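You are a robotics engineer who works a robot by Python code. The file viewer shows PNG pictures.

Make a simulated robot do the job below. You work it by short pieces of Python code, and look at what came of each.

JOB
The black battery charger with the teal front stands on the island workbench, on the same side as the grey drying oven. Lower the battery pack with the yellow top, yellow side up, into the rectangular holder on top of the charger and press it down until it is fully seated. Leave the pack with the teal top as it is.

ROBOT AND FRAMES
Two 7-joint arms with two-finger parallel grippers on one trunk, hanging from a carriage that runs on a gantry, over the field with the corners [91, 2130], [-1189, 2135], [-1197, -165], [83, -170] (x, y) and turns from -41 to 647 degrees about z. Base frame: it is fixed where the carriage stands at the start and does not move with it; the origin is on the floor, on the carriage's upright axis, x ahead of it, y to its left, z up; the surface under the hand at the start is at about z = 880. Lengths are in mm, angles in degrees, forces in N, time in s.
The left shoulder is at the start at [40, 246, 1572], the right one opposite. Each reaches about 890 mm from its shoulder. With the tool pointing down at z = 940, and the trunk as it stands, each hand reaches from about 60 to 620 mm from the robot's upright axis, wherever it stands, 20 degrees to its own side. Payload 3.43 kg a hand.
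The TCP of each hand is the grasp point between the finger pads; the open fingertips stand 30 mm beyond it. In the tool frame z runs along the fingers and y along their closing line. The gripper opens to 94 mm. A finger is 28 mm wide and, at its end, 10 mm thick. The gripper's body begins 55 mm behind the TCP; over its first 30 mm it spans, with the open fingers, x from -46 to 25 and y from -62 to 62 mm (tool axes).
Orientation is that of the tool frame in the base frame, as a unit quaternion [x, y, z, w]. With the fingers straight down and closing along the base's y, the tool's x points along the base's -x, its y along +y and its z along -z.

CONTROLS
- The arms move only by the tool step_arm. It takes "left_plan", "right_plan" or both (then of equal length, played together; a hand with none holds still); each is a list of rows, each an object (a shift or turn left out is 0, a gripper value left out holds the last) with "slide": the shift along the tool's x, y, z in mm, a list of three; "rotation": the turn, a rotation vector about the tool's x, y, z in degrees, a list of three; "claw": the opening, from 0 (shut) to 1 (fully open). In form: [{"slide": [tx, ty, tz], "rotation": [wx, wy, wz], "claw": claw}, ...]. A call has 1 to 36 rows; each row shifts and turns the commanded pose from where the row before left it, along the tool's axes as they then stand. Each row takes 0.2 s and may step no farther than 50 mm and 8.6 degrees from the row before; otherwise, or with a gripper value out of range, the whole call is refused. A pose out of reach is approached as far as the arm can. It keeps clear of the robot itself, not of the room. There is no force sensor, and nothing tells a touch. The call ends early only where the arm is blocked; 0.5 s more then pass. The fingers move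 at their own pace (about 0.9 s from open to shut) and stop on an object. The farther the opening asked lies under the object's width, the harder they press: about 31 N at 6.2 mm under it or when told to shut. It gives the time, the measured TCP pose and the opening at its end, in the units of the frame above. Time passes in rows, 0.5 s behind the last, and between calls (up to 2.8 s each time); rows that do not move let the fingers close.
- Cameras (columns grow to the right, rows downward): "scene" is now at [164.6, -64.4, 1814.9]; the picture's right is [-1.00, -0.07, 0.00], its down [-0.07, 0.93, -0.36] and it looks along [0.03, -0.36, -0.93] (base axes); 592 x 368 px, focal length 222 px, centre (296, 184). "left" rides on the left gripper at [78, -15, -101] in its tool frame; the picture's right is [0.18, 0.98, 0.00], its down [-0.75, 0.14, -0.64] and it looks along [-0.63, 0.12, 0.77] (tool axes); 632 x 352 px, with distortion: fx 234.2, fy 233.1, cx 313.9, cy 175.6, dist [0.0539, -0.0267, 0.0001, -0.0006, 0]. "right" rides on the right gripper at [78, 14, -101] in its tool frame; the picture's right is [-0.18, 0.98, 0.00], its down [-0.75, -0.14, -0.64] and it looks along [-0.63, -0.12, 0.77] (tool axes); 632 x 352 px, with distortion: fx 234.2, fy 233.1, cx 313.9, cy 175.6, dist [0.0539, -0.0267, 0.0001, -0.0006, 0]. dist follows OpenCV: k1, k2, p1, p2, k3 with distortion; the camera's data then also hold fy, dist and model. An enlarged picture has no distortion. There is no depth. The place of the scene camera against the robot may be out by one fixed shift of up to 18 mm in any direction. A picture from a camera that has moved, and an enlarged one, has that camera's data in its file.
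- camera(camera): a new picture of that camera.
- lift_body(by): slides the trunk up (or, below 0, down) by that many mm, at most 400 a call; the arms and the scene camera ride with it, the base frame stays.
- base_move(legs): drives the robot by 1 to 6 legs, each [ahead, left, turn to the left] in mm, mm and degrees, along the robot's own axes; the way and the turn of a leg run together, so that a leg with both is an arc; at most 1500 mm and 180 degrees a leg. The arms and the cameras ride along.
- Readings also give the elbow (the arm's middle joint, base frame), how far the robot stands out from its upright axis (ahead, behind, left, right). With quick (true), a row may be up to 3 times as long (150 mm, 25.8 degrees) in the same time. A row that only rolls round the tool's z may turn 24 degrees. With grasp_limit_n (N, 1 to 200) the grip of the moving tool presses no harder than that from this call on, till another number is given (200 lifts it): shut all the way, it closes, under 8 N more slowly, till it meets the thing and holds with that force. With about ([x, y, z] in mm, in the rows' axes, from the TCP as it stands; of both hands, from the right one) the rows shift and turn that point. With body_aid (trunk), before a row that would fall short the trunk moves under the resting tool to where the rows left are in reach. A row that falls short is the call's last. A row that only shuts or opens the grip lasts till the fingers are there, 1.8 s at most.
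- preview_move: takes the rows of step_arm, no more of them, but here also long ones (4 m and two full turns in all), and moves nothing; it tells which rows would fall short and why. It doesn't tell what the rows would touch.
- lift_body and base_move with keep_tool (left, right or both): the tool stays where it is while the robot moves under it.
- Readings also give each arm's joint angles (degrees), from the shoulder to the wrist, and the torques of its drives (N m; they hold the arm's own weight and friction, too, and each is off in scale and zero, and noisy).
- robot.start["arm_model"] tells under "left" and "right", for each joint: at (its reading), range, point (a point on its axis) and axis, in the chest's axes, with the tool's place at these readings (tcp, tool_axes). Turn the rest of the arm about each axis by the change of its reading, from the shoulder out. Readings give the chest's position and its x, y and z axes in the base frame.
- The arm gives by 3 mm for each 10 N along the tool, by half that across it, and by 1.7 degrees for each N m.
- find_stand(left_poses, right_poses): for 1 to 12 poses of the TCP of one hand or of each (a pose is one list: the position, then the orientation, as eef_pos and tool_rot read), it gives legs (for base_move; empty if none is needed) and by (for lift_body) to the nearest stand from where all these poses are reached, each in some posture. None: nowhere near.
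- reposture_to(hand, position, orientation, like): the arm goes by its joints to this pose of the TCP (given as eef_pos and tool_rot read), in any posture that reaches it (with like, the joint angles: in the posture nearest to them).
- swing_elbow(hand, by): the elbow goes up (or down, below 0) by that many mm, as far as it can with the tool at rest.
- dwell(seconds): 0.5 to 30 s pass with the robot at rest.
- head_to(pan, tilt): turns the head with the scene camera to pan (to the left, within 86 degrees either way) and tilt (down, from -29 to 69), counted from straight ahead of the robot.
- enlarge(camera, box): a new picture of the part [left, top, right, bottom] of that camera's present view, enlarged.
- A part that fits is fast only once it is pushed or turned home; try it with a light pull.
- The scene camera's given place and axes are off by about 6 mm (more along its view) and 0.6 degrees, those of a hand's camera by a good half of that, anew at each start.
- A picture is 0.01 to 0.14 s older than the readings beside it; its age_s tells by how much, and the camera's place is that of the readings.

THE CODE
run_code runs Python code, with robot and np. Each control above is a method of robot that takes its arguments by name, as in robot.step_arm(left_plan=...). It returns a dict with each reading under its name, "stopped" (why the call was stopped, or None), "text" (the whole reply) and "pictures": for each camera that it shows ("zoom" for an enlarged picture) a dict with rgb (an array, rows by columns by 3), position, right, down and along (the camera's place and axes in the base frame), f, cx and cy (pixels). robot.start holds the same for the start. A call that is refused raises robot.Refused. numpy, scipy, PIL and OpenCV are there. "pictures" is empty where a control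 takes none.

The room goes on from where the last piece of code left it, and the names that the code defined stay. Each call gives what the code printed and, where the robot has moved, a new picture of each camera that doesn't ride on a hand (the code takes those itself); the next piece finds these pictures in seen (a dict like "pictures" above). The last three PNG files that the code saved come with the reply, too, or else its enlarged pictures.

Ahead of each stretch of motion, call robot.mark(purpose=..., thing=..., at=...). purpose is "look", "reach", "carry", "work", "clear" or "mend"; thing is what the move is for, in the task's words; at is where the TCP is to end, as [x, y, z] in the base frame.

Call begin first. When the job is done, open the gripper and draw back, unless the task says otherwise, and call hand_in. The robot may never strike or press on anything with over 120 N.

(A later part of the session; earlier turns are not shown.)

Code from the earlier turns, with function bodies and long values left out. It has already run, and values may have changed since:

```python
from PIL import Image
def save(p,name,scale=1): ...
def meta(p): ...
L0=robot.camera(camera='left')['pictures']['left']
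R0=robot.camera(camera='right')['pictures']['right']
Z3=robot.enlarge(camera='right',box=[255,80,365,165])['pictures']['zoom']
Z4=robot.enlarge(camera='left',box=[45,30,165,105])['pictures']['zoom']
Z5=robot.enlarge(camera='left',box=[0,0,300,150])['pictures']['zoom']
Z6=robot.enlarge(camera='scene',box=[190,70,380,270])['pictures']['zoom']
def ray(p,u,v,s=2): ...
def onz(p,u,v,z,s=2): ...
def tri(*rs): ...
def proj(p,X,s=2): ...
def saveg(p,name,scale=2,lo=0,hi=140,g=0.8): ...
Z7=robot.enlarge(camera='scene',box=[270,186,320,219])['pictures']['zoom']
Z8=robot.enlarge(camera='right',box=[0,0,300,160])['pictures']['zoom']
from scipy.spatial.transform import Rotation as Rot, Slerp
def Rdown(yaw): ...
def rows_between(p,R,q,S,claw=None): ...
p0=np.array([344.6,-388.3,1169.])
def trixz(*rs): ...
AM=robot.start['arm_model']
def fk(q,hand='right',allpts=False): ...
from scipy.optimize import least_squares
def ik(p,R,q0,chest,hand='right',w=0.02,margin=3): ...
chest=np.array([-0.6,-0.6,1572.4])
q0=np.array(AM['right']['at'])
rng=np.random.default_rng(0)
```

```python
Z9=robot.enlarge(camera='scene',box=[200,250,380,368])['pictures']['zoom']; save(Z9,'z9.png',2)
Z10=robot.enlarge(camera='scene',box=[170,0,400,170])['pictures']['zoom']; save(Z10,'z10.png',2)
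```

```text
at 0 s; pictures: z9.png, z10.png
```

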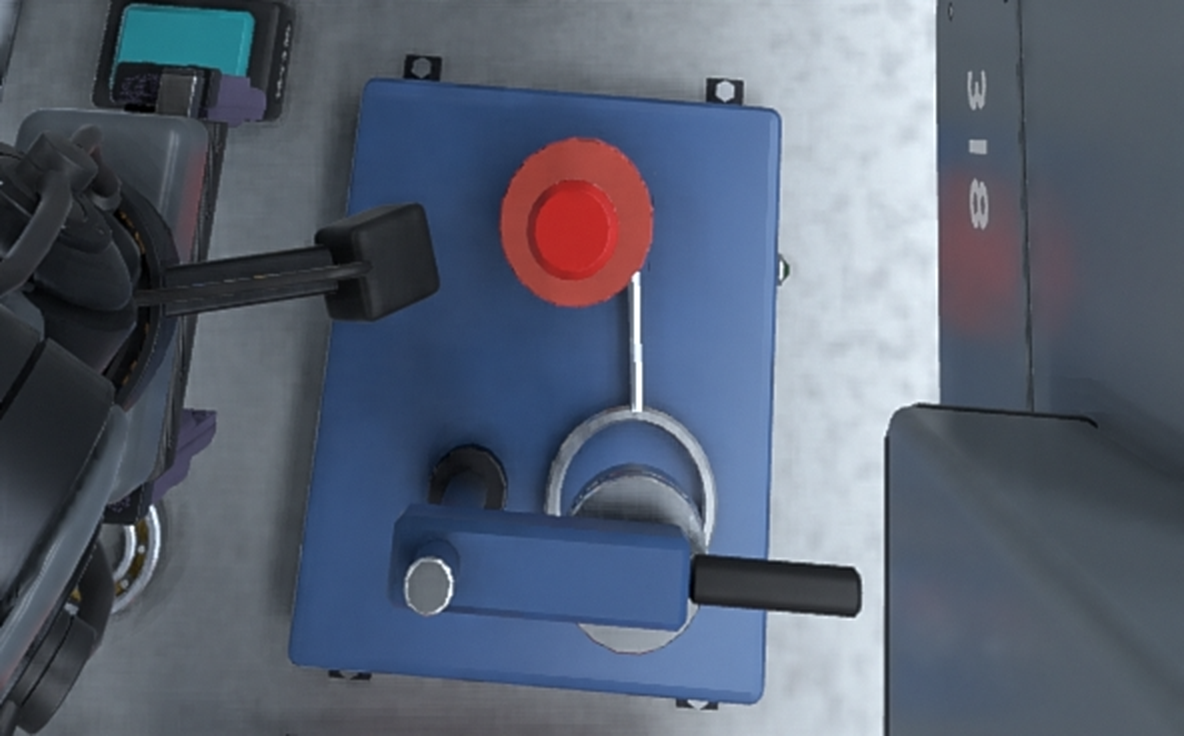

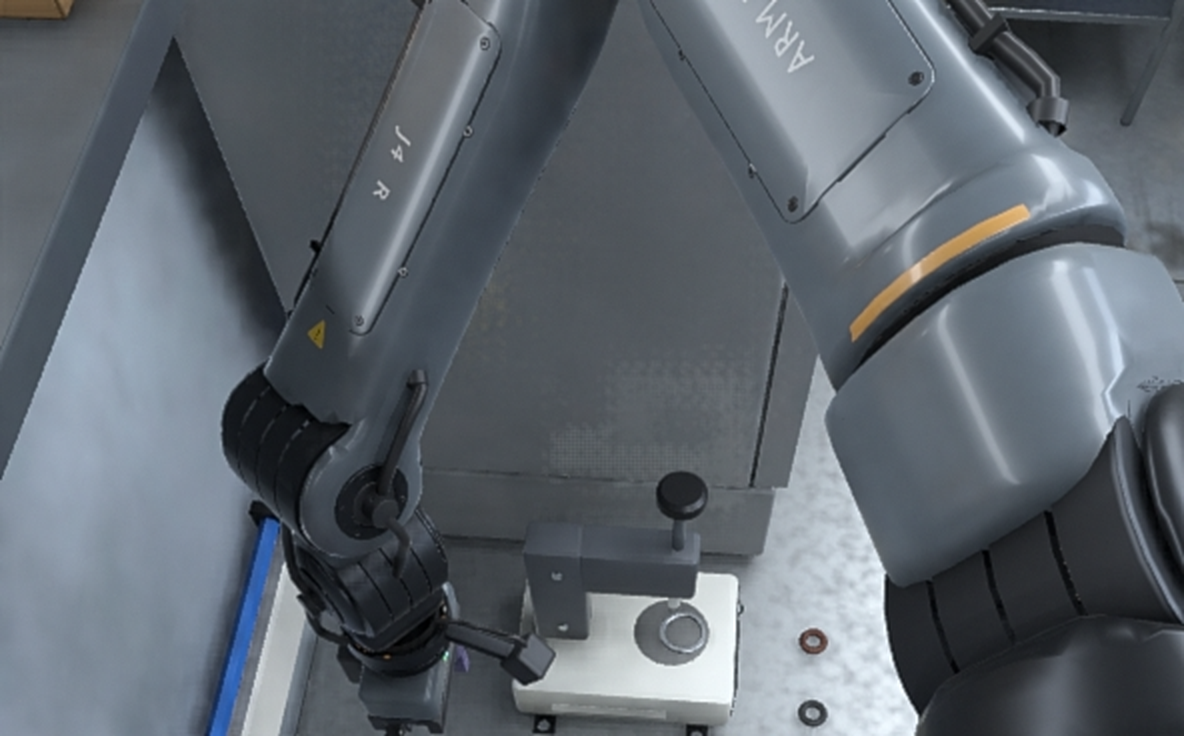

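```python
print('column top +x+y',tri(ray(Z8,237,488),ray(Z10,527,556)))
print('column foot',tri(ray(Z8,660,290),ray(Z10,538,637)))
print('column screws',tri(ray(Z8,258,285),ray(Z10,557,576)),tri(ray(Z8,552,192),ray(Z10,564,628)))
print('oven base',onz(Z10,760,555,880),onz(Z10,450,535,880), onz(R0,315,357,880))
o,d=ray(Z10,682,493); print('knob',[o+d*(y-o[1])/d[1] for y in(-570,-590,-610)])
o,d=ray(Z10,175,35); print('oven/shelf',[o+d*(y-o[1])/d[1] for y in(-720,-750)])
def campose(p,R):
    return dict(position=p+R@np.array([78,14,-101.]),right=R@np.array([-0.1843,0.9828,0]),down=R@np.array([-0.7529,-0.1413,-0.6427]),along=R@np.array([-0.6318,-0.1183,0.7661]),f=234.2,fy=233.1,cx=313.9,cy=175.6,dist=[0.0539,-0.0267,0,0,0])
hold=[(255,-350,1020),(128,-350,1020),(128,-262,1020),(255,-262,1020)]
for P,Y in [([400,-400,1150],277.5),([420,-400,1150],277.5),([420,-380,1130],260),([400,-380,1150],250),([430,-400,1110],277.5),([458,-413,1030],277.5)]:
    P=np.array(P,float); c=campose(P,Rdown(Y)); print(P,Y,[proj(c,h).round(0).tolist() for h in hold],proj(c,[458,-413,935]).round(0))
    for like in ([35,60,-58,90,-55,-23,-17],[55,60,-85,90,-55,-15,0],[75,60,-110,90,-50,-10,20]):
        q1,e=ik(P,Rdown(Y),np.array(like,float),chest)
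        tr=[fk(q0+(q1-q0)*s) for s in np.linspace(0,1,21)]
        A=np.array([a+chest for a,T in tr]); C=np.array([a+chest+T@[78,14,-101] for a,T in tr]); i=A[:,1].argmin()
        print('    ',q1.round(0),round(e,1),'far',A[i].round(0),'minz',A[:,2].min().round(0),'cam ymin',C[C[:,1].argmin()].round(0),'elbow',(fk(q1,allpts=True)[2][3]+chest).round(0))
```

```text
column top +x+y (array([ 293.56, -529.17, 1146.93]), [3.0, 3.0])
column foot (array([ 283.45, -474.73, 1115.51]), [5.5, 5.5])
column screws (array([ 272.67, -533.97, 1116.1 ]), [4.3, 4.3]) (array([ 271.59, -527.61, 1048.19]), [6.7, 6.7])
oven base [  72.84 -735.13  880.  ] [ 433.61 -737.32  880.  ] [ 536.87 -766.6   880.  ]
knob [array([ 166.49, -570.  , 1186.11]), array([ 166.57, -590.  , 1161.23]), array([ 166.64, -610.  , 1136.36])]
oven/shelf [array([ 509.46, -720.  , 1416.6 ]), array([ 525.24, -750.  , 1398.37])]
[ 400. -400. 1150.] 277.5 [[904.0, 248.0], [1155.0, 235.0], [1066.0, 361.0], [860.0, 369.0]] [532. 104.]
     [ 43.  66. -58. 102. -81. -19.  22.] 0.0 far [ 319. -533. 1186.] minz 1142.0 cam ymin [ 243. -548. 1273.] elbow [ 161. -546. 1466.]
     [ 61.  69. -82. 103. -73. -14.  24.] 0.0 far [ 311. -532. 1187.] minz 1136.0 cam ymin [ 233. -542. 1263.] elbow [ 175. -551. 1502.]
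     [  82.   68. -109.  105.  -65.  -10.   28.] 0.0 far [ 304. -526. 1184.] minz 1125.0 cam ymin [ 215. -530. 1264.] elbow [ 191. -549. 1540.]
[ 420. -400. 1150.] 277.5 [[944.0, 246.0], [1193.0, 233.0], [1098.0, 360.0], [892.0, 368.0]] [565. 102.]
     [ 48.  64. -62.  98. -81. -19.  20.] 0.0 far [ 322. -541. 1183.] minz 1138.0 cam ymin [ 247. -554. 1267.] elbow [ 177. -539. 1466.]
     [ 62.  66. -82.  99. -74. -14.  23.] 0.0 far [ 315. -537. 1184.] minz 1132.0 cam ymin [ 233. -546. 1266.] elbow [ 188. -543. 1498.]
     [  82.   65. -109.  101.  -65.   -8.   27.] 0.0 far [ 306. -529. 1181.] minz 1119.0 cam ymin [ 219. -532. 1258.] elbow [ 206. -542. 1539.]
[ 420. -380. 1130.] 260 [[1040.0, 109.0], [1311.0, 35.0], [1300.0, 205.0], [1011.0, 284.0]] [545.  97.]
     [ 43.  60. -59.  97. -81. -22.  38.] 0.0 far [ 323. -540. 1181.] minz 1119.0 cam ymin [ 237. -537. 1263.] elbow [ 182. -528. 1445.]
     [ 59.  63. -81.  98. -73. -16.  42.] 0.0 far [ 312. -535. 1174.] minz 1114.0 cam ymin [ 228. -529. 1253.] elbow [ 198. -535. 1484.]
     [  78.   62. -107.  100.  -64.  -10.   46.] 0.0 far [ 304. -526. 1172.] minz 1103.0 cam ymin [ 216. -516. 1259.] elbow [ 218. -533. 1526.]
[ 400. -380. 1150.] 250 [[971.0, 49.0], [1240.0, -74.0], [1287.0, 93.0], [990.0, 222.0]] [521. 124.]
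     [ 46.  65. -63. 104. -81. -20.  53.] 0.0 far [ 317. -527. 1188.] minz 1139.0 cam ymin [ 231. -519. 1273.] elbow [ 172. -542. 1466.]
     [ 60.  67. -80. 105. -75. -16.  55.] 0.0 far [ 309. -525. 1184.] minz 1135.0 cam ymin [ 224. -515. 1274.] elbow [ 182. -546. 1495.]
     [  80.   66. -106.  106.  -66.  -11.   58.] 0.0 far [ 303. -520. 1182.] minz 1124.0 cam ymin [ 216. -506. 1271.] elbow [ 200. -544. 1535.]
[ 430. -400. 1110.] 277.5 [[1010.0, 285.0], [1282.0, 273.0], [1168.0, 405.0], [940.0, 413.0]] [576. 119.]
     [ 41.  59. -57.  90. -79. -23.  14.] 0.0 far [ 326. -556. 1169.] minz 1103.0 cam ymin [ 248. -567. 1248.] elbow [ 181. -524. 1436.]
     [ 59.  62. -83.  92. -69. -15.  19.] 0.0 far [ 314. -548. 1169.] minz 1096.0 cam ymin [ 231. -555. 1245.] elbow [ 200. -532. 1480.]
     [  78.   61. -110.   94.  -60.   -8.   25.] 0.0 far [ 303. -536. 1165.] minz 1083.0 cam ymin [ 215. -537. 1238.] elbow [ 222. -529. 1522.]
[ 458. -413. 1030.] 277.5 [[1211.0, 433.0], [1358.0, 403.0], [1320.0, 537.0], [1078.0, 556.0]] [629. 199.]
     [ 39.  50. -58.  71. -69. -24.  -1.] 0.0 far [ 331. -598. 1140.] minz 1026.0 cam ymin [ 248. -604. 1204.] elbow [ 202. -490. 1398.]
     [ 54.  53. -85.  73. -60. -13.   8.] 0.0 far [ 312. -579. 1137.] minz 1018.0 cam ymin [ 225. -583. 1200.] elbow [ 227. -498. 1440.]
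     [  70.   51. -112.   76.  -50.   -4.   18.] 0.0 far [ 296. -557. 1133.] minz 1004.0 cam ymin [ 204. -555. 1193.] elbow [ 255. -493. 1480.]
at 0 s; pictures: none, as the robot has not moved
```

```python
def vert(p,u,v,xy):
    o,d=ray(p,u,v); t=((np.array(xy)-o[:2])@d[:2])/(d[:2]@d[:2]); return o+d*t
b=onz(Z8,930,265,882); t=vert(Z8,875,305,b[:2]); print(b,t)
f=onz(Z8,660,290,t[2]); ct=vert(Z8,237,488,f[:2]); print(f,ct, onz(Z8,100,515,ct[2]), onz(Z8,0,230,ct[2]))
b=onz(Z10,728,724,882); t2=vert(Z10,735,700,b[:2]); print(b,t2)
f=onz(Z10,538,637,t[2]); print(f,vert(Z10,527,556,f[:2]))
print(onz(Z10,682,632,t[2]+8))
print([onz(Z10,*a,ct[2]) for a in[(527,556),(527,524),(697,532),(697,562)]])
hand=np.array([[x,y,z] for x in(-14,14) for y in(-57,57) for z in (30,-20)]+[[x,y,-55] for x in(-46,25) for y in(-62,62)]+[[78,14,-80],[100,14,-100]])
def boxd(P,lo,hi): return np.linalg.norm(np.maximum(0,np.maximum(np.array(lo)-P,P-np.array(hi))),axis=-1)
for P,Y in [([400,-400,1150],277.5),([400,-390,1170],277.5),([380,-390,1170],277.5),([380,-380,1190],277.5),([390,-370,1170],277.5),([390,-400,1130],277.5)]:
    P=np.array(P,float); c=campose(P,Rdown(Y)); print(P,Y,[proj(c,h).round(0).tolist() for h in hold],proj(c,[458,-413,935]).round(0))
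    for like in ([45,60,-62,90,-70,-20,10],[60,66,-85,100,-70,-15,20],[80,60,-110,100,-60,-10,25]):
        q1,e=ik(P,Rdown(Y),np.array(like,float),chest)
        H=np.array([a+chest+hand@T.T for a,T in [fk(q0+(q1-q0)*s) for s in np.linspace(0,1,31)]])
        print('    ',q1.round(0),round(e,1),'column',boxd(H,[140,-640,880],[305,-570,ct[2]+10]).min().round(0),'knob',boxd(H,[145,-630,880],[195,-580,1175]).min().round(0),'xmax',H[...,0].max().round(0),'ymin',H[...,1].min().round(0))
```

```text
[ 329.27 -531.27  882.  ] [ 328.45 -531.58  937.61]
[ 311.38 -597.91  937.61] [ 308.85 -598.36 1092.41] [ 308.65 -630.77 1092.41] [ 262.76 -596.18 1092.41]
[ 101.72 -516.02  882.  ] [  99.5 -515.7  939.3]
[ 307.21 -575.5   937.61] [ 303.42 -576.53 1078.71]
[ 157.56 -587.32  945.61]
[array([ 300.83, -566.99, 1092.41]), array([ 304.72, -601.19, 1092.41]), array([ 150.94, -603.38, 1092.41]), array([ 149.36, -571.38, 1092.41])]
[ 400. -400. 1150.] 277.5 [[904.0, 248.0], [1155.0, 235.0], [1066.0, 361.0], [860.0, 369.0]] [532. 104.]
     [ 45.  67. -62. 102. -80. -19.  22.] 0.0 column 53.0 knob 92.0 xmax 465.0 ymin -594.0
     [ 62.  69. -83. 103. -73. -14.  25.] 0.0 column 39.0 knob 84.0 xmax 465.0 ymin -593.0
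     [  82.   68. -110.  105.  -65.   -9.   28.] 0.0 column 24.0 knob 76.0 xmax 465.0 ymin -589.0
[ 400. -390. 1170.] 277.5 [[894.0, 214.0], [1136.0, 201.0], [1052.0, 330.0], [853.0, 338.0]] [534.  78.]
     [ 52.  68. -67. 105. -81. -16.  26.] 0.0 column 55.0 knob 100.0 xmax 465.0 ymin -587.0
     [ 64.  69. -82. 106. -76. -14.  28.] 0.0 column 47.0 knob 95.0 xmax 465.0 ymin -586.0
     [  85.   68. -109.  107.  -68.   -9.   31.] 0.0 column 34.0 knob 89.0 xmax 465.0 ymin -583.0
[ 380. -390. 1170.] 277.5 [[857.0, 217.0], [1098.0, 203.0], [1021.0, 331.0], [823.0, 340.0]] [502.  80.]
     [ 48.  70. -64. 109. -81. -17.  27.] 0.0 column 58.0 knob 104.0 xmax 445.0 ymin -580.0
     [ 63.  71. -83. 110. -75. -14.  29.] 0.0 column 49.0 knob 98.0 xmax 445.0 ymin -581.0
     [  84.   71. -109.  111.  -68.  -10.   31.] 0.0 column 40.0 knob 93.0 xmax 445.0 ymin -580.0
[ 380. -380. 1190.] 277.5 [[849.0, 185.0], [1082.0, 171.0], [1009.0, 302.0], [817.0, 311.0]] [504.  55.]
     [ 58.  71. -74. 112. -81. -14.  32.] 0.0 column 62.0 knob 112.0 xmax 445.0 ymin -574.0
     [ 65.  71. -82. 113. -79. -13.  32.] 0.0 column 59.0 knob 110.0 xmax 445.0 ymin -574.0
     [  86.   71. -108.  114.  -71.  -10.   34.] 0.0 column 50.0 knob 106.0 xmax 445.0 ymin -574.0
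[ 390. -370. 1170.] 277.5 [[887.0, 179.0], [1140.0, 165.0], [1052.0, 306.0], [845.0, 315.0]] [510.  40.]
     [ 53.  67. -70. 109. -81. -17.  30.] 0.0 column 51.0 knob 102.0 xmax 455.0 ymin -578.0
     [ 64.  68. -83. 110. -77. -15.  32.] 0.0 column 46.0 knob 100.0 xmax 455.0 ymin -577.0
     [  84.   67. -109.  111.  -68.  -10.   34.] 0.0 column 39.0 knob 98.0 xmax 455.0 ymin -575.0
[ 390. -400. 1130.] 277.5 [[902.0, 268.0], [1168.0, 255.0], [1072.0, 383.0], [856.0, 391.0]] [509. 113.]
     [ 43.  67. -63. 102. -76. -20.  21.] 0.0 column 44.0 knob 82.0 xmax 455.0 ymin -595.0
     [ 60.  69. -85. 103. -70. -15.  24.] 0.0 column 29.0 knob 74.0 xmax 455.0 ymin -593.0
     [  80.   68. -111.  104.  -62.  -11.   27.] 0.0 column 16.0 knob 68.0 xmax 455.0 ymin -589.0
at 0 s; pictures: none, as the robot has not moved
```

```python
P=np.array([420,-392,1160.]); Rg=Rdown(277.5)
q1,e=ik(P,Rg,np.array([47,66,-62,101,-80,-19,22.]),chest,margin=6); print(q1,e)
H=np.array([a+chest+hand@T.T for a,T in [fk(q0+(q1-q0)*s) for s in np.linspace(0,1,31)]]); print(boxd(H,[140,-640,880],[312,-570,1100]).min())
robot.mark(purpose='reach',thing='battery pack with the yellow top',at=[458,-413,930])
r=robot.reposture_to(hand='right',position=P.tolist(),orientation=Rot.from_matrix(Rg).as_quat().tolist(),like=q1.tolist())
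print(r['text'])
R1=robot.camera(camera='right')['pictures']['right']; save(R1,'r1.png',2); print(meta(R1))
```

```text
[ 58.27  65.34 -75.15 100.32 -78.   -15.05  24.19] 0.008549922136640645
43.763123944352266
t: 4.7
left_eef_pos: [320.2, -16.8, 1300.8]
left_tool_rot: [0.0, 1.0, -0.001, -0.001]
left_grip_width: 93.7
left_joint angles: [129.4, -5.1, -126.3, 121.1, -37.9, 16.4, -149.2]
left_joint torques: [14.4, 7.19, 5.23, -2.38, -0.09, 0.35, 0.19]
left_elbow: [309.0, 189.3, 1770.1]
right_eef_pos: [420.1, -392.0, 1159.2]
right_tool_rot: [0.751, -0.66, -0.002, 0.002]
right_grip_width: 93.9
right_joint angles: [56.8, 65.2, -73.1, 100.1, -79.0, -15.3, 23.9]
right_joint torques: [14.51, 7.05, 7.76, 2.16, 0.04, 0.01, 0.0]
right_elbow: [188.0, -541.7, 1488.4]
trunk travel left (down, up): [-725.0, 56.0]
robot x, y, heading: [0.1, 1.2, -0.2]
stands out: [490.0, 94.0, 311.0, 616.0]
chest position: [-0.7, -0.6, 1572.5]
chest axes: [[1.0, 0.0, -0.0001], [0.0, 1.0, 0.0], [0.0001, 0.0, 1.0]]
head pan, tilt: [-85.9, 68.8]
{'position': [414.9, -469.9, 1260.2], 'right': [-0.9984, 0.0563, 0.006], 'down': [0.0469, 0.7655, 0.6417], 'along': [0.0315, 0.641, -0.7669], 'f': 234.2, 'cx': 313.9, 'cy': 175.6, 'fy': 233.1, 'dist': [0.0539, -0.0267, 0.0001, -0.0006, 0.0], 'model': 'radial', 'age_s': 0.034}
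at 5 s; pictures: scene, r1.png
```

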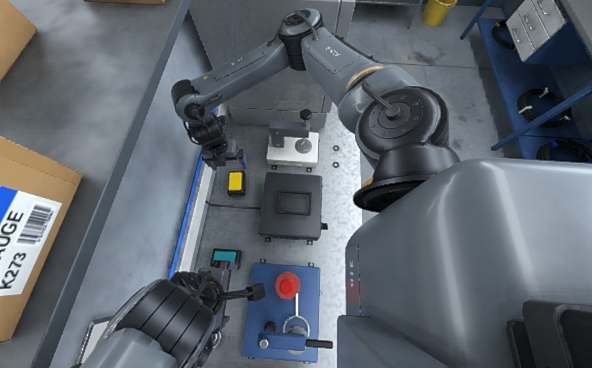

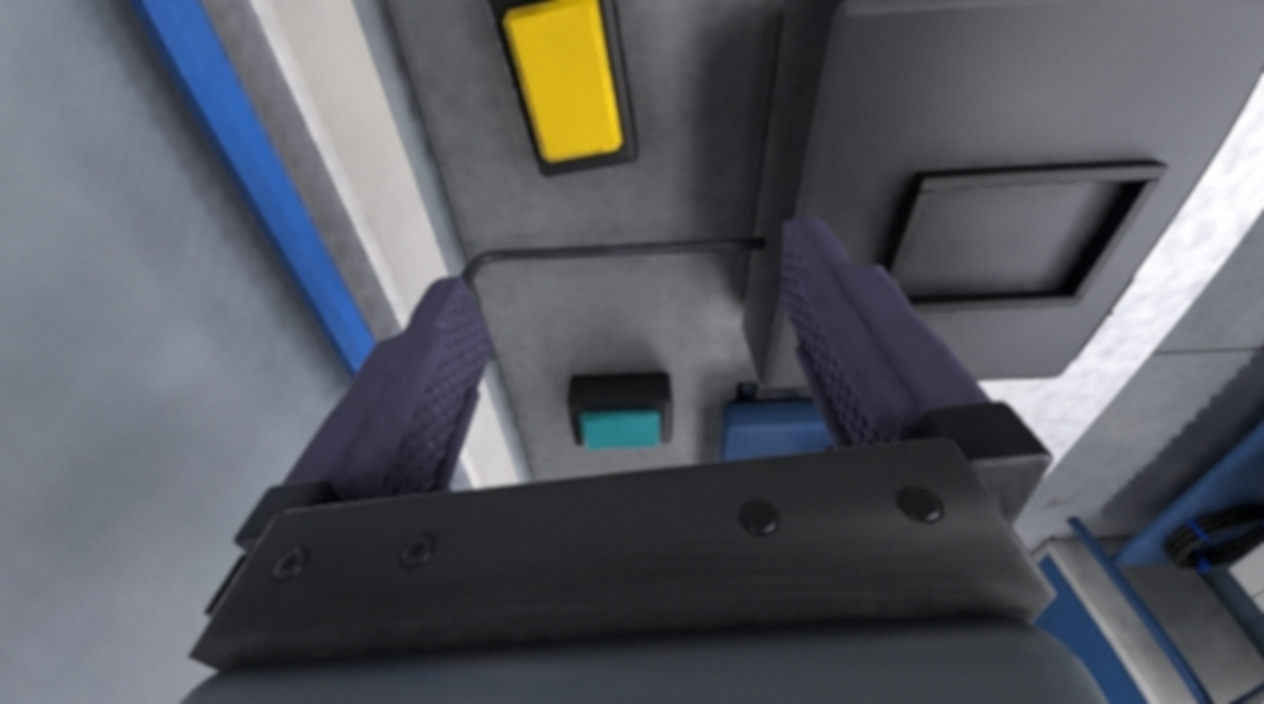

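```python
A1=robot.enlarge(camera='right',box=[430,65,595,165])['pictures']['zoom']; saveg(A1,'a1.png',hi=170)
A2=robot.enlarge(camera='right',box=[205,0,365,95])['pictures']['zoom']; saveg(A2,'a2.png',hi=255,g=0.6)
A3=robot.enlarge(camera='scene',box=[206,162,276,206])['pictures']['zoom']; saveg(A3,'a3.png',hi=255,g=0.6)
for a in (A1,A2,A3): print(meta(a),a['rgb'].shape)
```

```text
{'position': [414.9, -469.9, 1260.2], 'right': [-0.9984, 0.0563, 0.006], 'down': [0.0469, 0.7655, 0.6417], 'along': [0.0315, 0.641, -0.7669], 'f': 830.5, 'cx': -377.4, 'cy': 387.9, 'age_s': 0.034} (351, 632, 3)
{'position': [414.9, -469.9, 1260.2], 'right': [-0.9984, 0.0563, 0.006], 'down': [0.0469, 0.7655, 0.6417], 'along': [0.0315, 0.641, -0.7669], 'f': 885.4, 'cx': 422.7, 'cy': 652.7, 'age_s': 0.034} (351, 632, 3)
{'position': [164.5, -64.4, 1815.0], 'right': [-0.9975, -0.0707, 0.0001], 'down': [-0.0659, 0.9297, -0.3623], 'along': [0.0255, -0.3614, -0.9321], 'f': 1860.7, 'cx': 756.0, 'cy': 184.0, 'age_s': 0.022} (368, 592, 3)
at 5 s; pictures: a1.png, a2.png, a3.png
```

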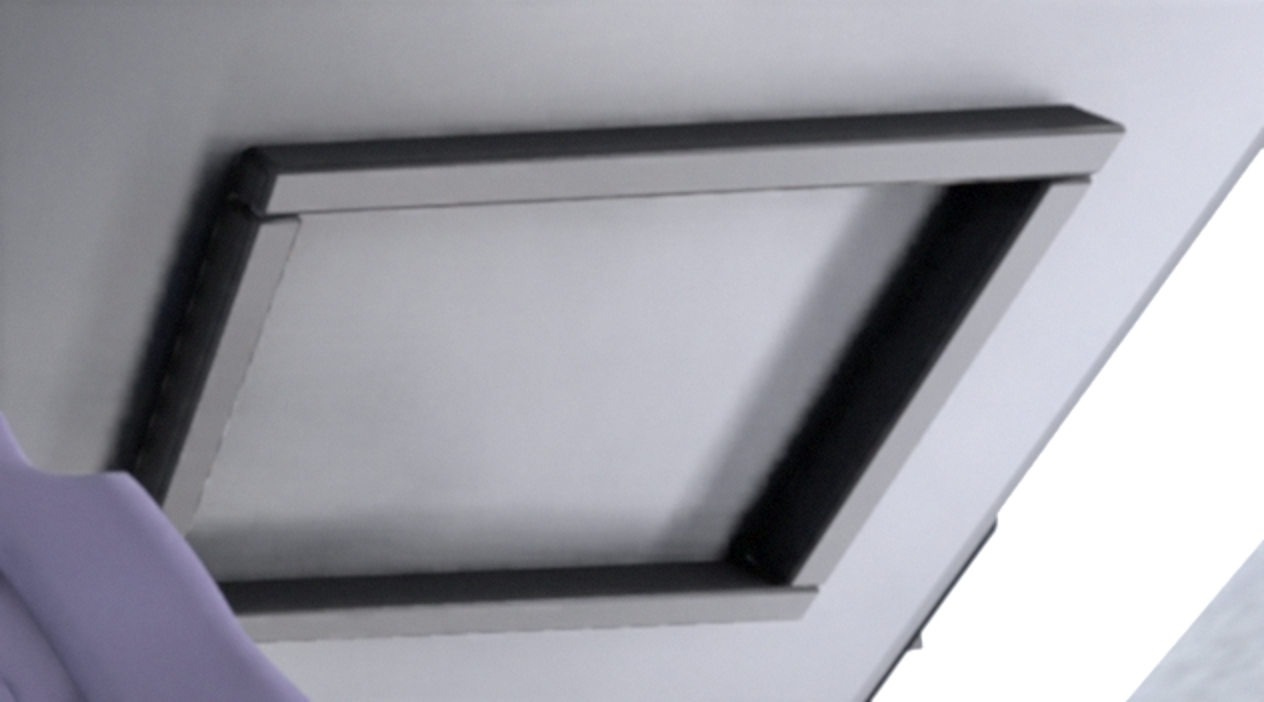

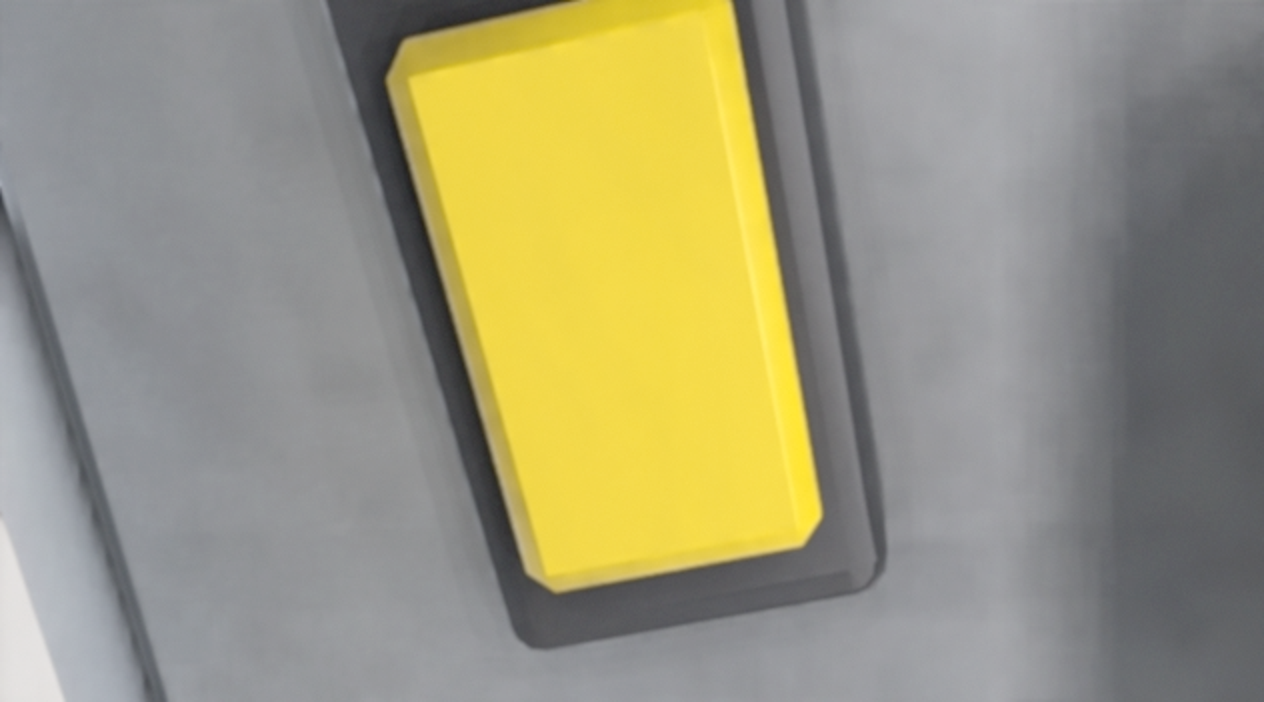

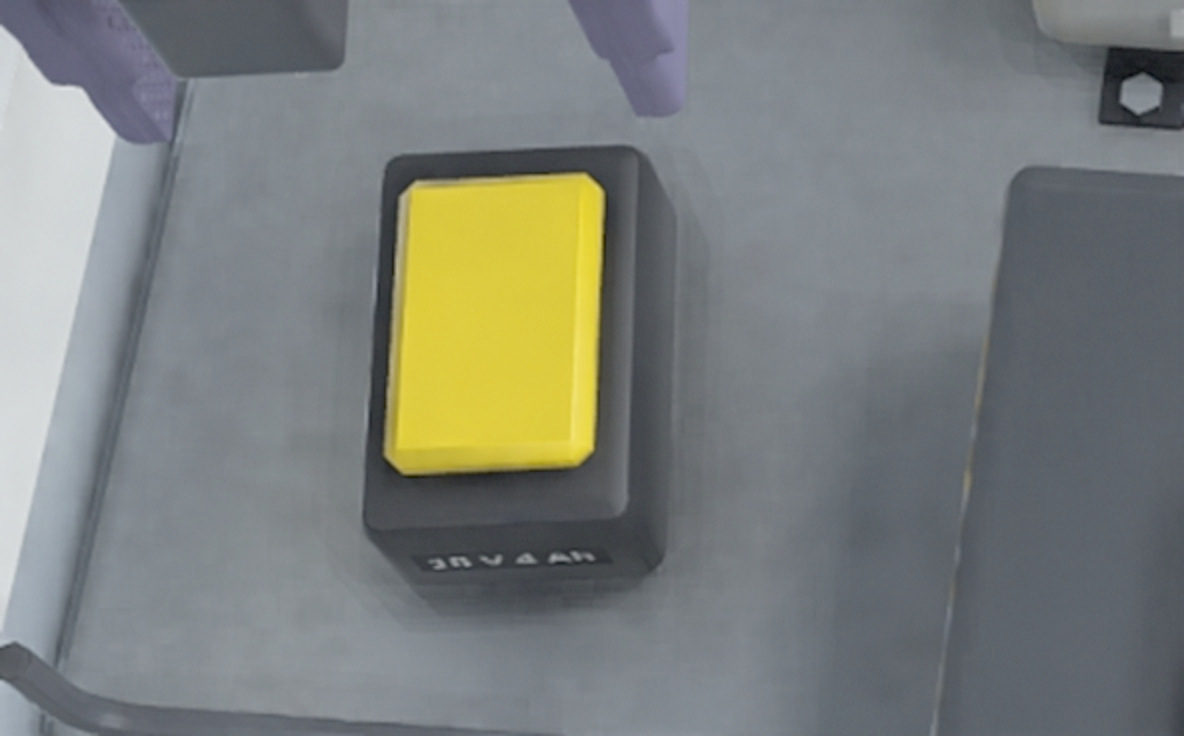

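```python
def adj(p,e):
    B=np.c_[p['right'],p['down'],p['along']].astype(float)
    U,_,Vt=np.linalg.svd(B); B=U@Vt
    B2=B@Rot.from_rotvec(np.radians(e[3:])).as_matrix()
    q=dict(p); q['position']=np.array(p['position'])+B@e[:3]; q['right'],q['down'],q['along']=B2.T
    return q
def rz(a): return Rot.from_euler('z',a,degrees=True).as_matrix()
SG=[(-1,-1),(-1,1),(1,1),(1,-1)]
def cap(v,i): return np.array([v['px'],v['py'],v['pz']])+rz(v['pa'])@[SG[i][0]*v['cw']/2,SG[i][1]*v['cl']/2,0]
def ho(v,i): return np.array([v['hx'],v['hy'],v['hz']])+rz(v['ha'])@[SG[i][0]*v['ol']/2,SG[i][1]*v['ow']/2,0]
def hi_(v,i): return np.array([v['hx'],v['hy'],v['hz']])+rz(v['ha'])@[SG[i][0]*v['il']/2,SG[i][1]*v['iw']/2,0]
def hb(v,i): return ho(v,i)-[0,0,v['hh']]
init=dict(px=458,py=-413,pz=935,pa=7,cw=44,cl=74,hx=192,hy=-310,hz=1010,ha=0,ol=128,ow=88,il=114,iw=74,hh=14,
          s1x=293,s1y=-181,sz=885,s2x=299,s2y=-514)
OBS=[]
def add(p,cam,fn,i,uv,sig=2.5): OBS.append((p,cam,fn,i,np.array(uv,float),sig))
for i,uv in enumerate([(282,292),(647,312),(750,535),(400,518)]): add(Z4,'L',cap,i,uv,3 if i<3 else 8)
for i,uv in enumerate([(425,402),(790,297),(853,497),(503,587)]): add(Z3,'R',cap,i,uv,3)
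for i,uv in enumerate([(702,11),(797,532),(547,575),(409,76)]): add(A2,'R',cap,i,uv,3)
for i,uv in enumerate([(581,187),(572,444),(400,446),(413,190)]): add(A3,'S',cap,i,uv,3)
for i,uv in [(3,(276,174)),(0,(1122,131)),(1,(802,617))]: add(A1,'R',ho,i,uv,3)
for i,uv in [(3,(301,219)),(0,(1049,183)),(1,(792,584))]: add(A1,'R',hi_,i,uv,3)
add(A1,'R',hb,0,(1072,106),4); add(A1,'R',hb,3,(245,149),4)
for i,uv in [(3,(235,89)),(0,(960,141)),(1,(935,643)),(2,(180,590))]: add(Z7,'S',ho,i,uv,3)
for i,uv in [(3,(265,131)),(0,(921,180)),(1,(902,597)),(2,(223,548))]: add(Z7,'S',hi_,i,uv,3)
def scr(v,i): return np.array([v['s%dx'%i],v['s%dy'%i],v['sz']])
add(Z5,'L',scr,1,(956,44),2); add(Z6,'S',scr,1,(528,624),1.5)
add(Z8,'R',scr,2,(937,166),2); add(A3,'S',scr,2,(1141,94),2)
def solve(OBS,init,extra=None,verbose=True):
    names=list(init); n=len(names)
    def un(x): return dict(zip(names,x[:n])),{c:x[n+6*k:n+6*k+6] for k,c in enumerate('LRS')}
    def f(x):
        v,E=un(x); r=[]
        for p,cam,fn,i,uv,sig in OBS:
            X=fn(v,i)
            if uv.shape==(2,) and X.ndim==1: r+=list((proj(adj(p,E[cam]),X)-uv)/sig)
            else:
                a=proj(adj(p,E[cam]),X[0]); b=proj(adj(p,E[cam]),X[1]); t=(b-a)/np.linalg.norm(b-a)
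                r+=list(((np.atleast_2d(uv)-a)@[-t[1],t[0]])/sig)
        for c in 'LR': r+=list(E[c]/[2.5,2.5,3,.3,.3,.3])
        r+=list(E['S']/[9,9,10,.5,.5,.5])
        if extra: r+=list(extra(v,E))
        return np.array(r)
    s=least_squares(f,np.r_[list(init.values()),np.zeros(18)])
    v,E=un(s.x); sd=np.sqrt(np.diag(np.linalg.pinv(s.jac.T@s.jac)))
    if verbose:
        print('  '.join('%s=%.2f(%.1f)'%(k,v[k],d) for k,d in zip(names,sd))); print(E); print('rms',np.sqrt(np.mean(s.fun**2)),'max',np.abs(s.fun).max(),np.abs(s.fun).argmax())
    return v,E,s
V,E,s=solve(OBS,init,lambda v,E:[(v['sz']-885)/4])
for p,c,pts in [(Z3,'R',[(358,238),(835,95)]),(Z4,'L',[(368,147),(860,183)]),(A3,'S',[(655,572),(675,213)])]:
    print([ (rz(-V['pa'])@(onz(adj(p,E[c]),*a,882)-[V['px'],V['py'],0])).round(1) for a in pts])
for a,b in [((213,205),(330,340)),((745,238),(850,190)),((885,565),(935,480)),((412,540),(460,607))]:
    X,e=tri(ray(adj(Z4,E['L']),*a),ray(adj(Z3,E['R']),*b)); print(rz(-V['pa'])@(X-[V['px'],V['py'],0]),e)
```

```text
px=451.83(0.6)  py=-410.73(0.6)  pz=947.01(3.7)  pa=7.06(0.3)  cw=42.94(0.4)  cl=70.41(0.6)  hx=192.43(1.6)  hy=-319.52(1.0)  hz=995.94(3.3)  ha=-0.08(0.2)  ol=128.81(1.1)  ow=90.73(0.8)  il=116.15(1.0)  iw=75.27(0.7)  hh=10.09(0.7)  s1x=292.18(1.5)  s1y=-185.18(2.2)  sz=886.48(3.6)  s2x=302.19(1.4)  s2y=-512.71(1.8)
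{'L': array([ 0.05,  0.89, -2.65,  0.06, -0.49,  0.01]), 'R': array([ 0.54, -0.89,  4.69,  0.06,  0.08, -0.34]), 'S': array([-6.52, -8.36, -4.6 ,  0.28,  0.21, -0.04])}
rms 0.5719027777763179 max 1.621739486253944 76
[array([-30. , -53.2, 882. ]), array([-29.4,  49.2, 882. ])]
[array([-32.1, -60.6, 882. ]), array([-31.1,  41.5, 882. ])]
[array([-29.3,  48.8, 882. ]), array([-31.5, -55.4, 882. ])]
[-32.73 -50.73 934.13] [0.2, 0.2]
[-31.84  49.17 932.53] [0.6, 0.6]
[ 31.17  50.76 934.19] [0.5, 0.5]
[ 32.55 -50.18 932.42] [0.3, 0.3]
at 5 s; pictures: none, as the robot has not moved
```

```python
CMD=[np.array([420,-392,1160.]),Rdown(277.5)]
def mkrows(pts,claw=None):
    p,R=CMD; rows=[]
    for k,(q,S) in enumerate(pts):
        rows.append(rows_between(np.array(p,float),R,q,S,claw[k] if isinstance(claw,(list,np.ndarray)) else claw)); p,R=np.array(q,float),S
    return rows
def play(pts,claw=None,**kw):
    r=robot.step_arm(right_plan=mkrows(pts,claw),**kw)
    CMD[0]=np.array(pts[-1][0],float); CMD[1]=pts[-1][1]
    m=np.array(r['right_eef_pos']); Rm=Rot.from_quat(r['right_tool_rot']).as_matrix()
    print('t',r['t'],'stopped',r['stopped'],'pos',m,'err',m-CMD[0],'rot err',np.degrees(Rot.from_matrix(Rm@CMD[1].T).as_rotvec()),'grip',r['right_grip_width'])
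    print('  q',r['right_joint angles'],'tau',r['right_joint torques'],'elbow',r['right_elbow'],'chest',r['chest position'])
    if 'short' in r['text'] or r['stopped']: print(r['text'])
    return r
def ease(n): s=np.arange(1,n+1)/n; return (1-np.cos(np.pi*s))/2
def line(q,S,n):
    p,R=CMD; sl=Slerp([0,1],Rot.from_matrix([R,S])); return [(p+(np.array(q)-p)*s,sl(min(s,1)).as_matrix()) for s in ease(n)]
for fin in (180,360):
    W=[([452,-411,1010],Rdown(277.1)),([452,-411,940],Rdown(277.1)),([445,-410,1090],Rdown(277.1)),([192,-319,1090],Rdown(fin)),([192,-319,1030],Rdown(fin))]
    print(fin,robot.preview_move(right_plan=mkrows(W))['text'])
```

```text
180 every row is in reach
360 every row is in reach
at 5 s; pictures: scene
```

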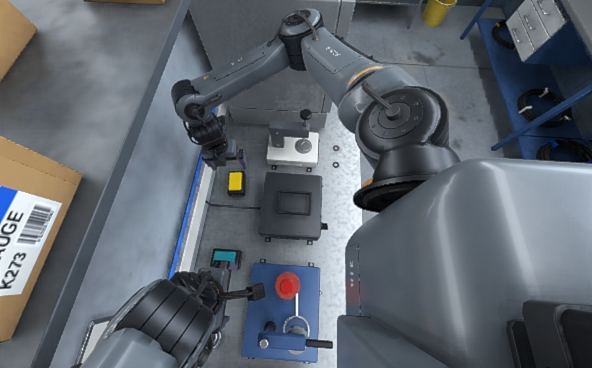

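```python
robot.mark(purpose='reach',thing='battery pack with the yellow top',at=[452,-411,940])
r=play(line([452,-411,1025],Rdown(277.1),7))
R2=robot.camera(camera='right')['pictures']['right']; save(R2,'r2.png',2)
B1=robot.enlarge(camera='right',box=[230,20,420,190])['pictures']['zoom']; saveg(B1,'b1.png',hi=255,g=0.6)
print(meta(B1))
```

```text
t 6.6 stopped None pos [ 452.4 -411.7 1026. ] err [ 0.4 -0.7  1. ] rot err [0.15 0.17 0.28] grip 93.9
  q [51.6, 53.1, -82.0, 73.7, -61.1, -14.4, 7.9] tau [16.52, 7.54, 6.43, 1.86, 0.12, -0.08, 0.04] elbow [219.2, -500.9, 1433.0] chest [-0.6, -0.6, 1571.9]
{'position': [448.3, -488.0, 1127.9], 'right': [-0.9984, 0.0565, 0.0056], 'down': [0.0469, 0.7645, 0.6429], 'along': [0.0321, 0.6422, -0.7659], 'f': 489.5, 'cx': 293.0, 'cy': 320.8, 'age_s': 0.024}
at 7 s; pictures: scene, r2.png, b1.png
```

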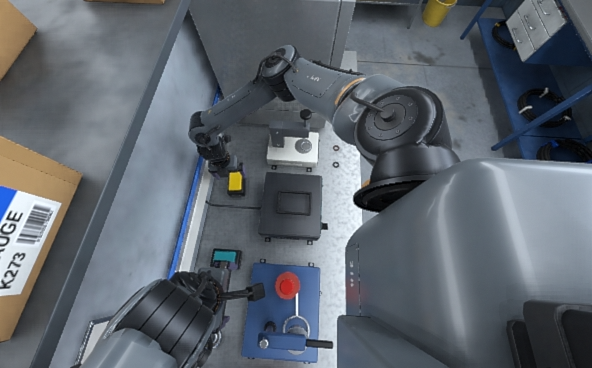

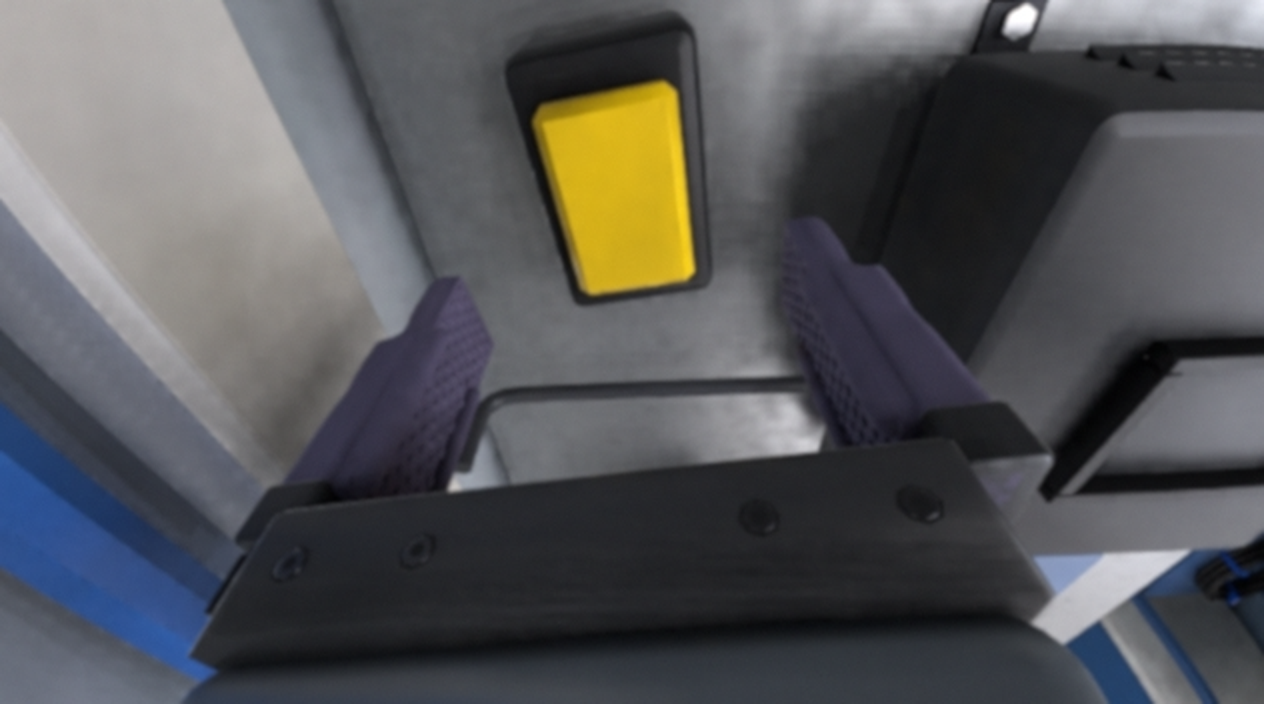

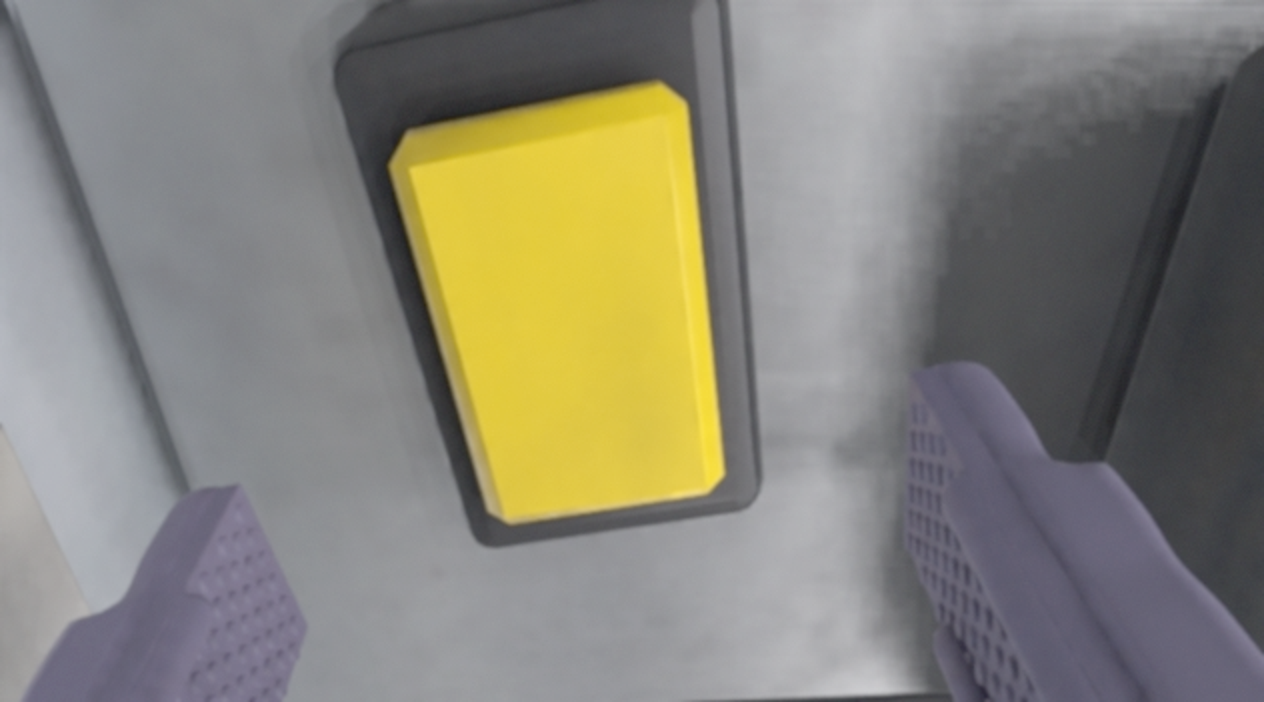

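```python
B2=robot.enlarge(camera='right',box=[505,160,632,260])['pictures']['zoom']; saveg(B2,'b2.png',hi=170,g=0.7); print(meta(B2))
B3=robot.enlarge(camera='right',box=[240,0,370,90])['pictures']['zoom']; saveg(B3,'b3.png',hi=200,g=0.6); print(meta(B3))
B4=robot.enlarge(camera='right',box=[90,100,540,345])['pictures']['zoom']; saveg(B4,'b4.png',hi=200,g=0.7); print(meta(B4))
```

```text
{'position': [448.3, -488.0, 1127.9], 'right': [-0.9984, 0.0565, 0.0056], 'down': [0.0469, 0.7645, 0.6429], 'along': [0.0321, 0.6422, -0.7659], 'f': 819.7, 'cx': -567.5, 'cy': 54.4, 'age_s': 0.024}
{'position': [448.3, -488.0, 1127.9], 'right': [-0.9984, 0.0565, 0.0056], 'down': [0.0469, 0.7645, 0.6429], 'along': [0.0321, 0.6422, -0.7659], 'f': 937.9, 'cx': 350.8, 'cy': 691.7, 'age_s': 0.024}
{'position': [448.3, -488.0, 1127.9], 'right': [-0.9984, 0.0565, 0.0056], 'down': [0.0469, 0.7645, 0.6429], 'along': [0.0321, 0.6422, -0.7659], 'f': 336.6, 'cx': 313.7, 'cy': 109.9, 'age_s': 0.024}
at 7 s; pictures: b2.png, b3.png, b4.png
```

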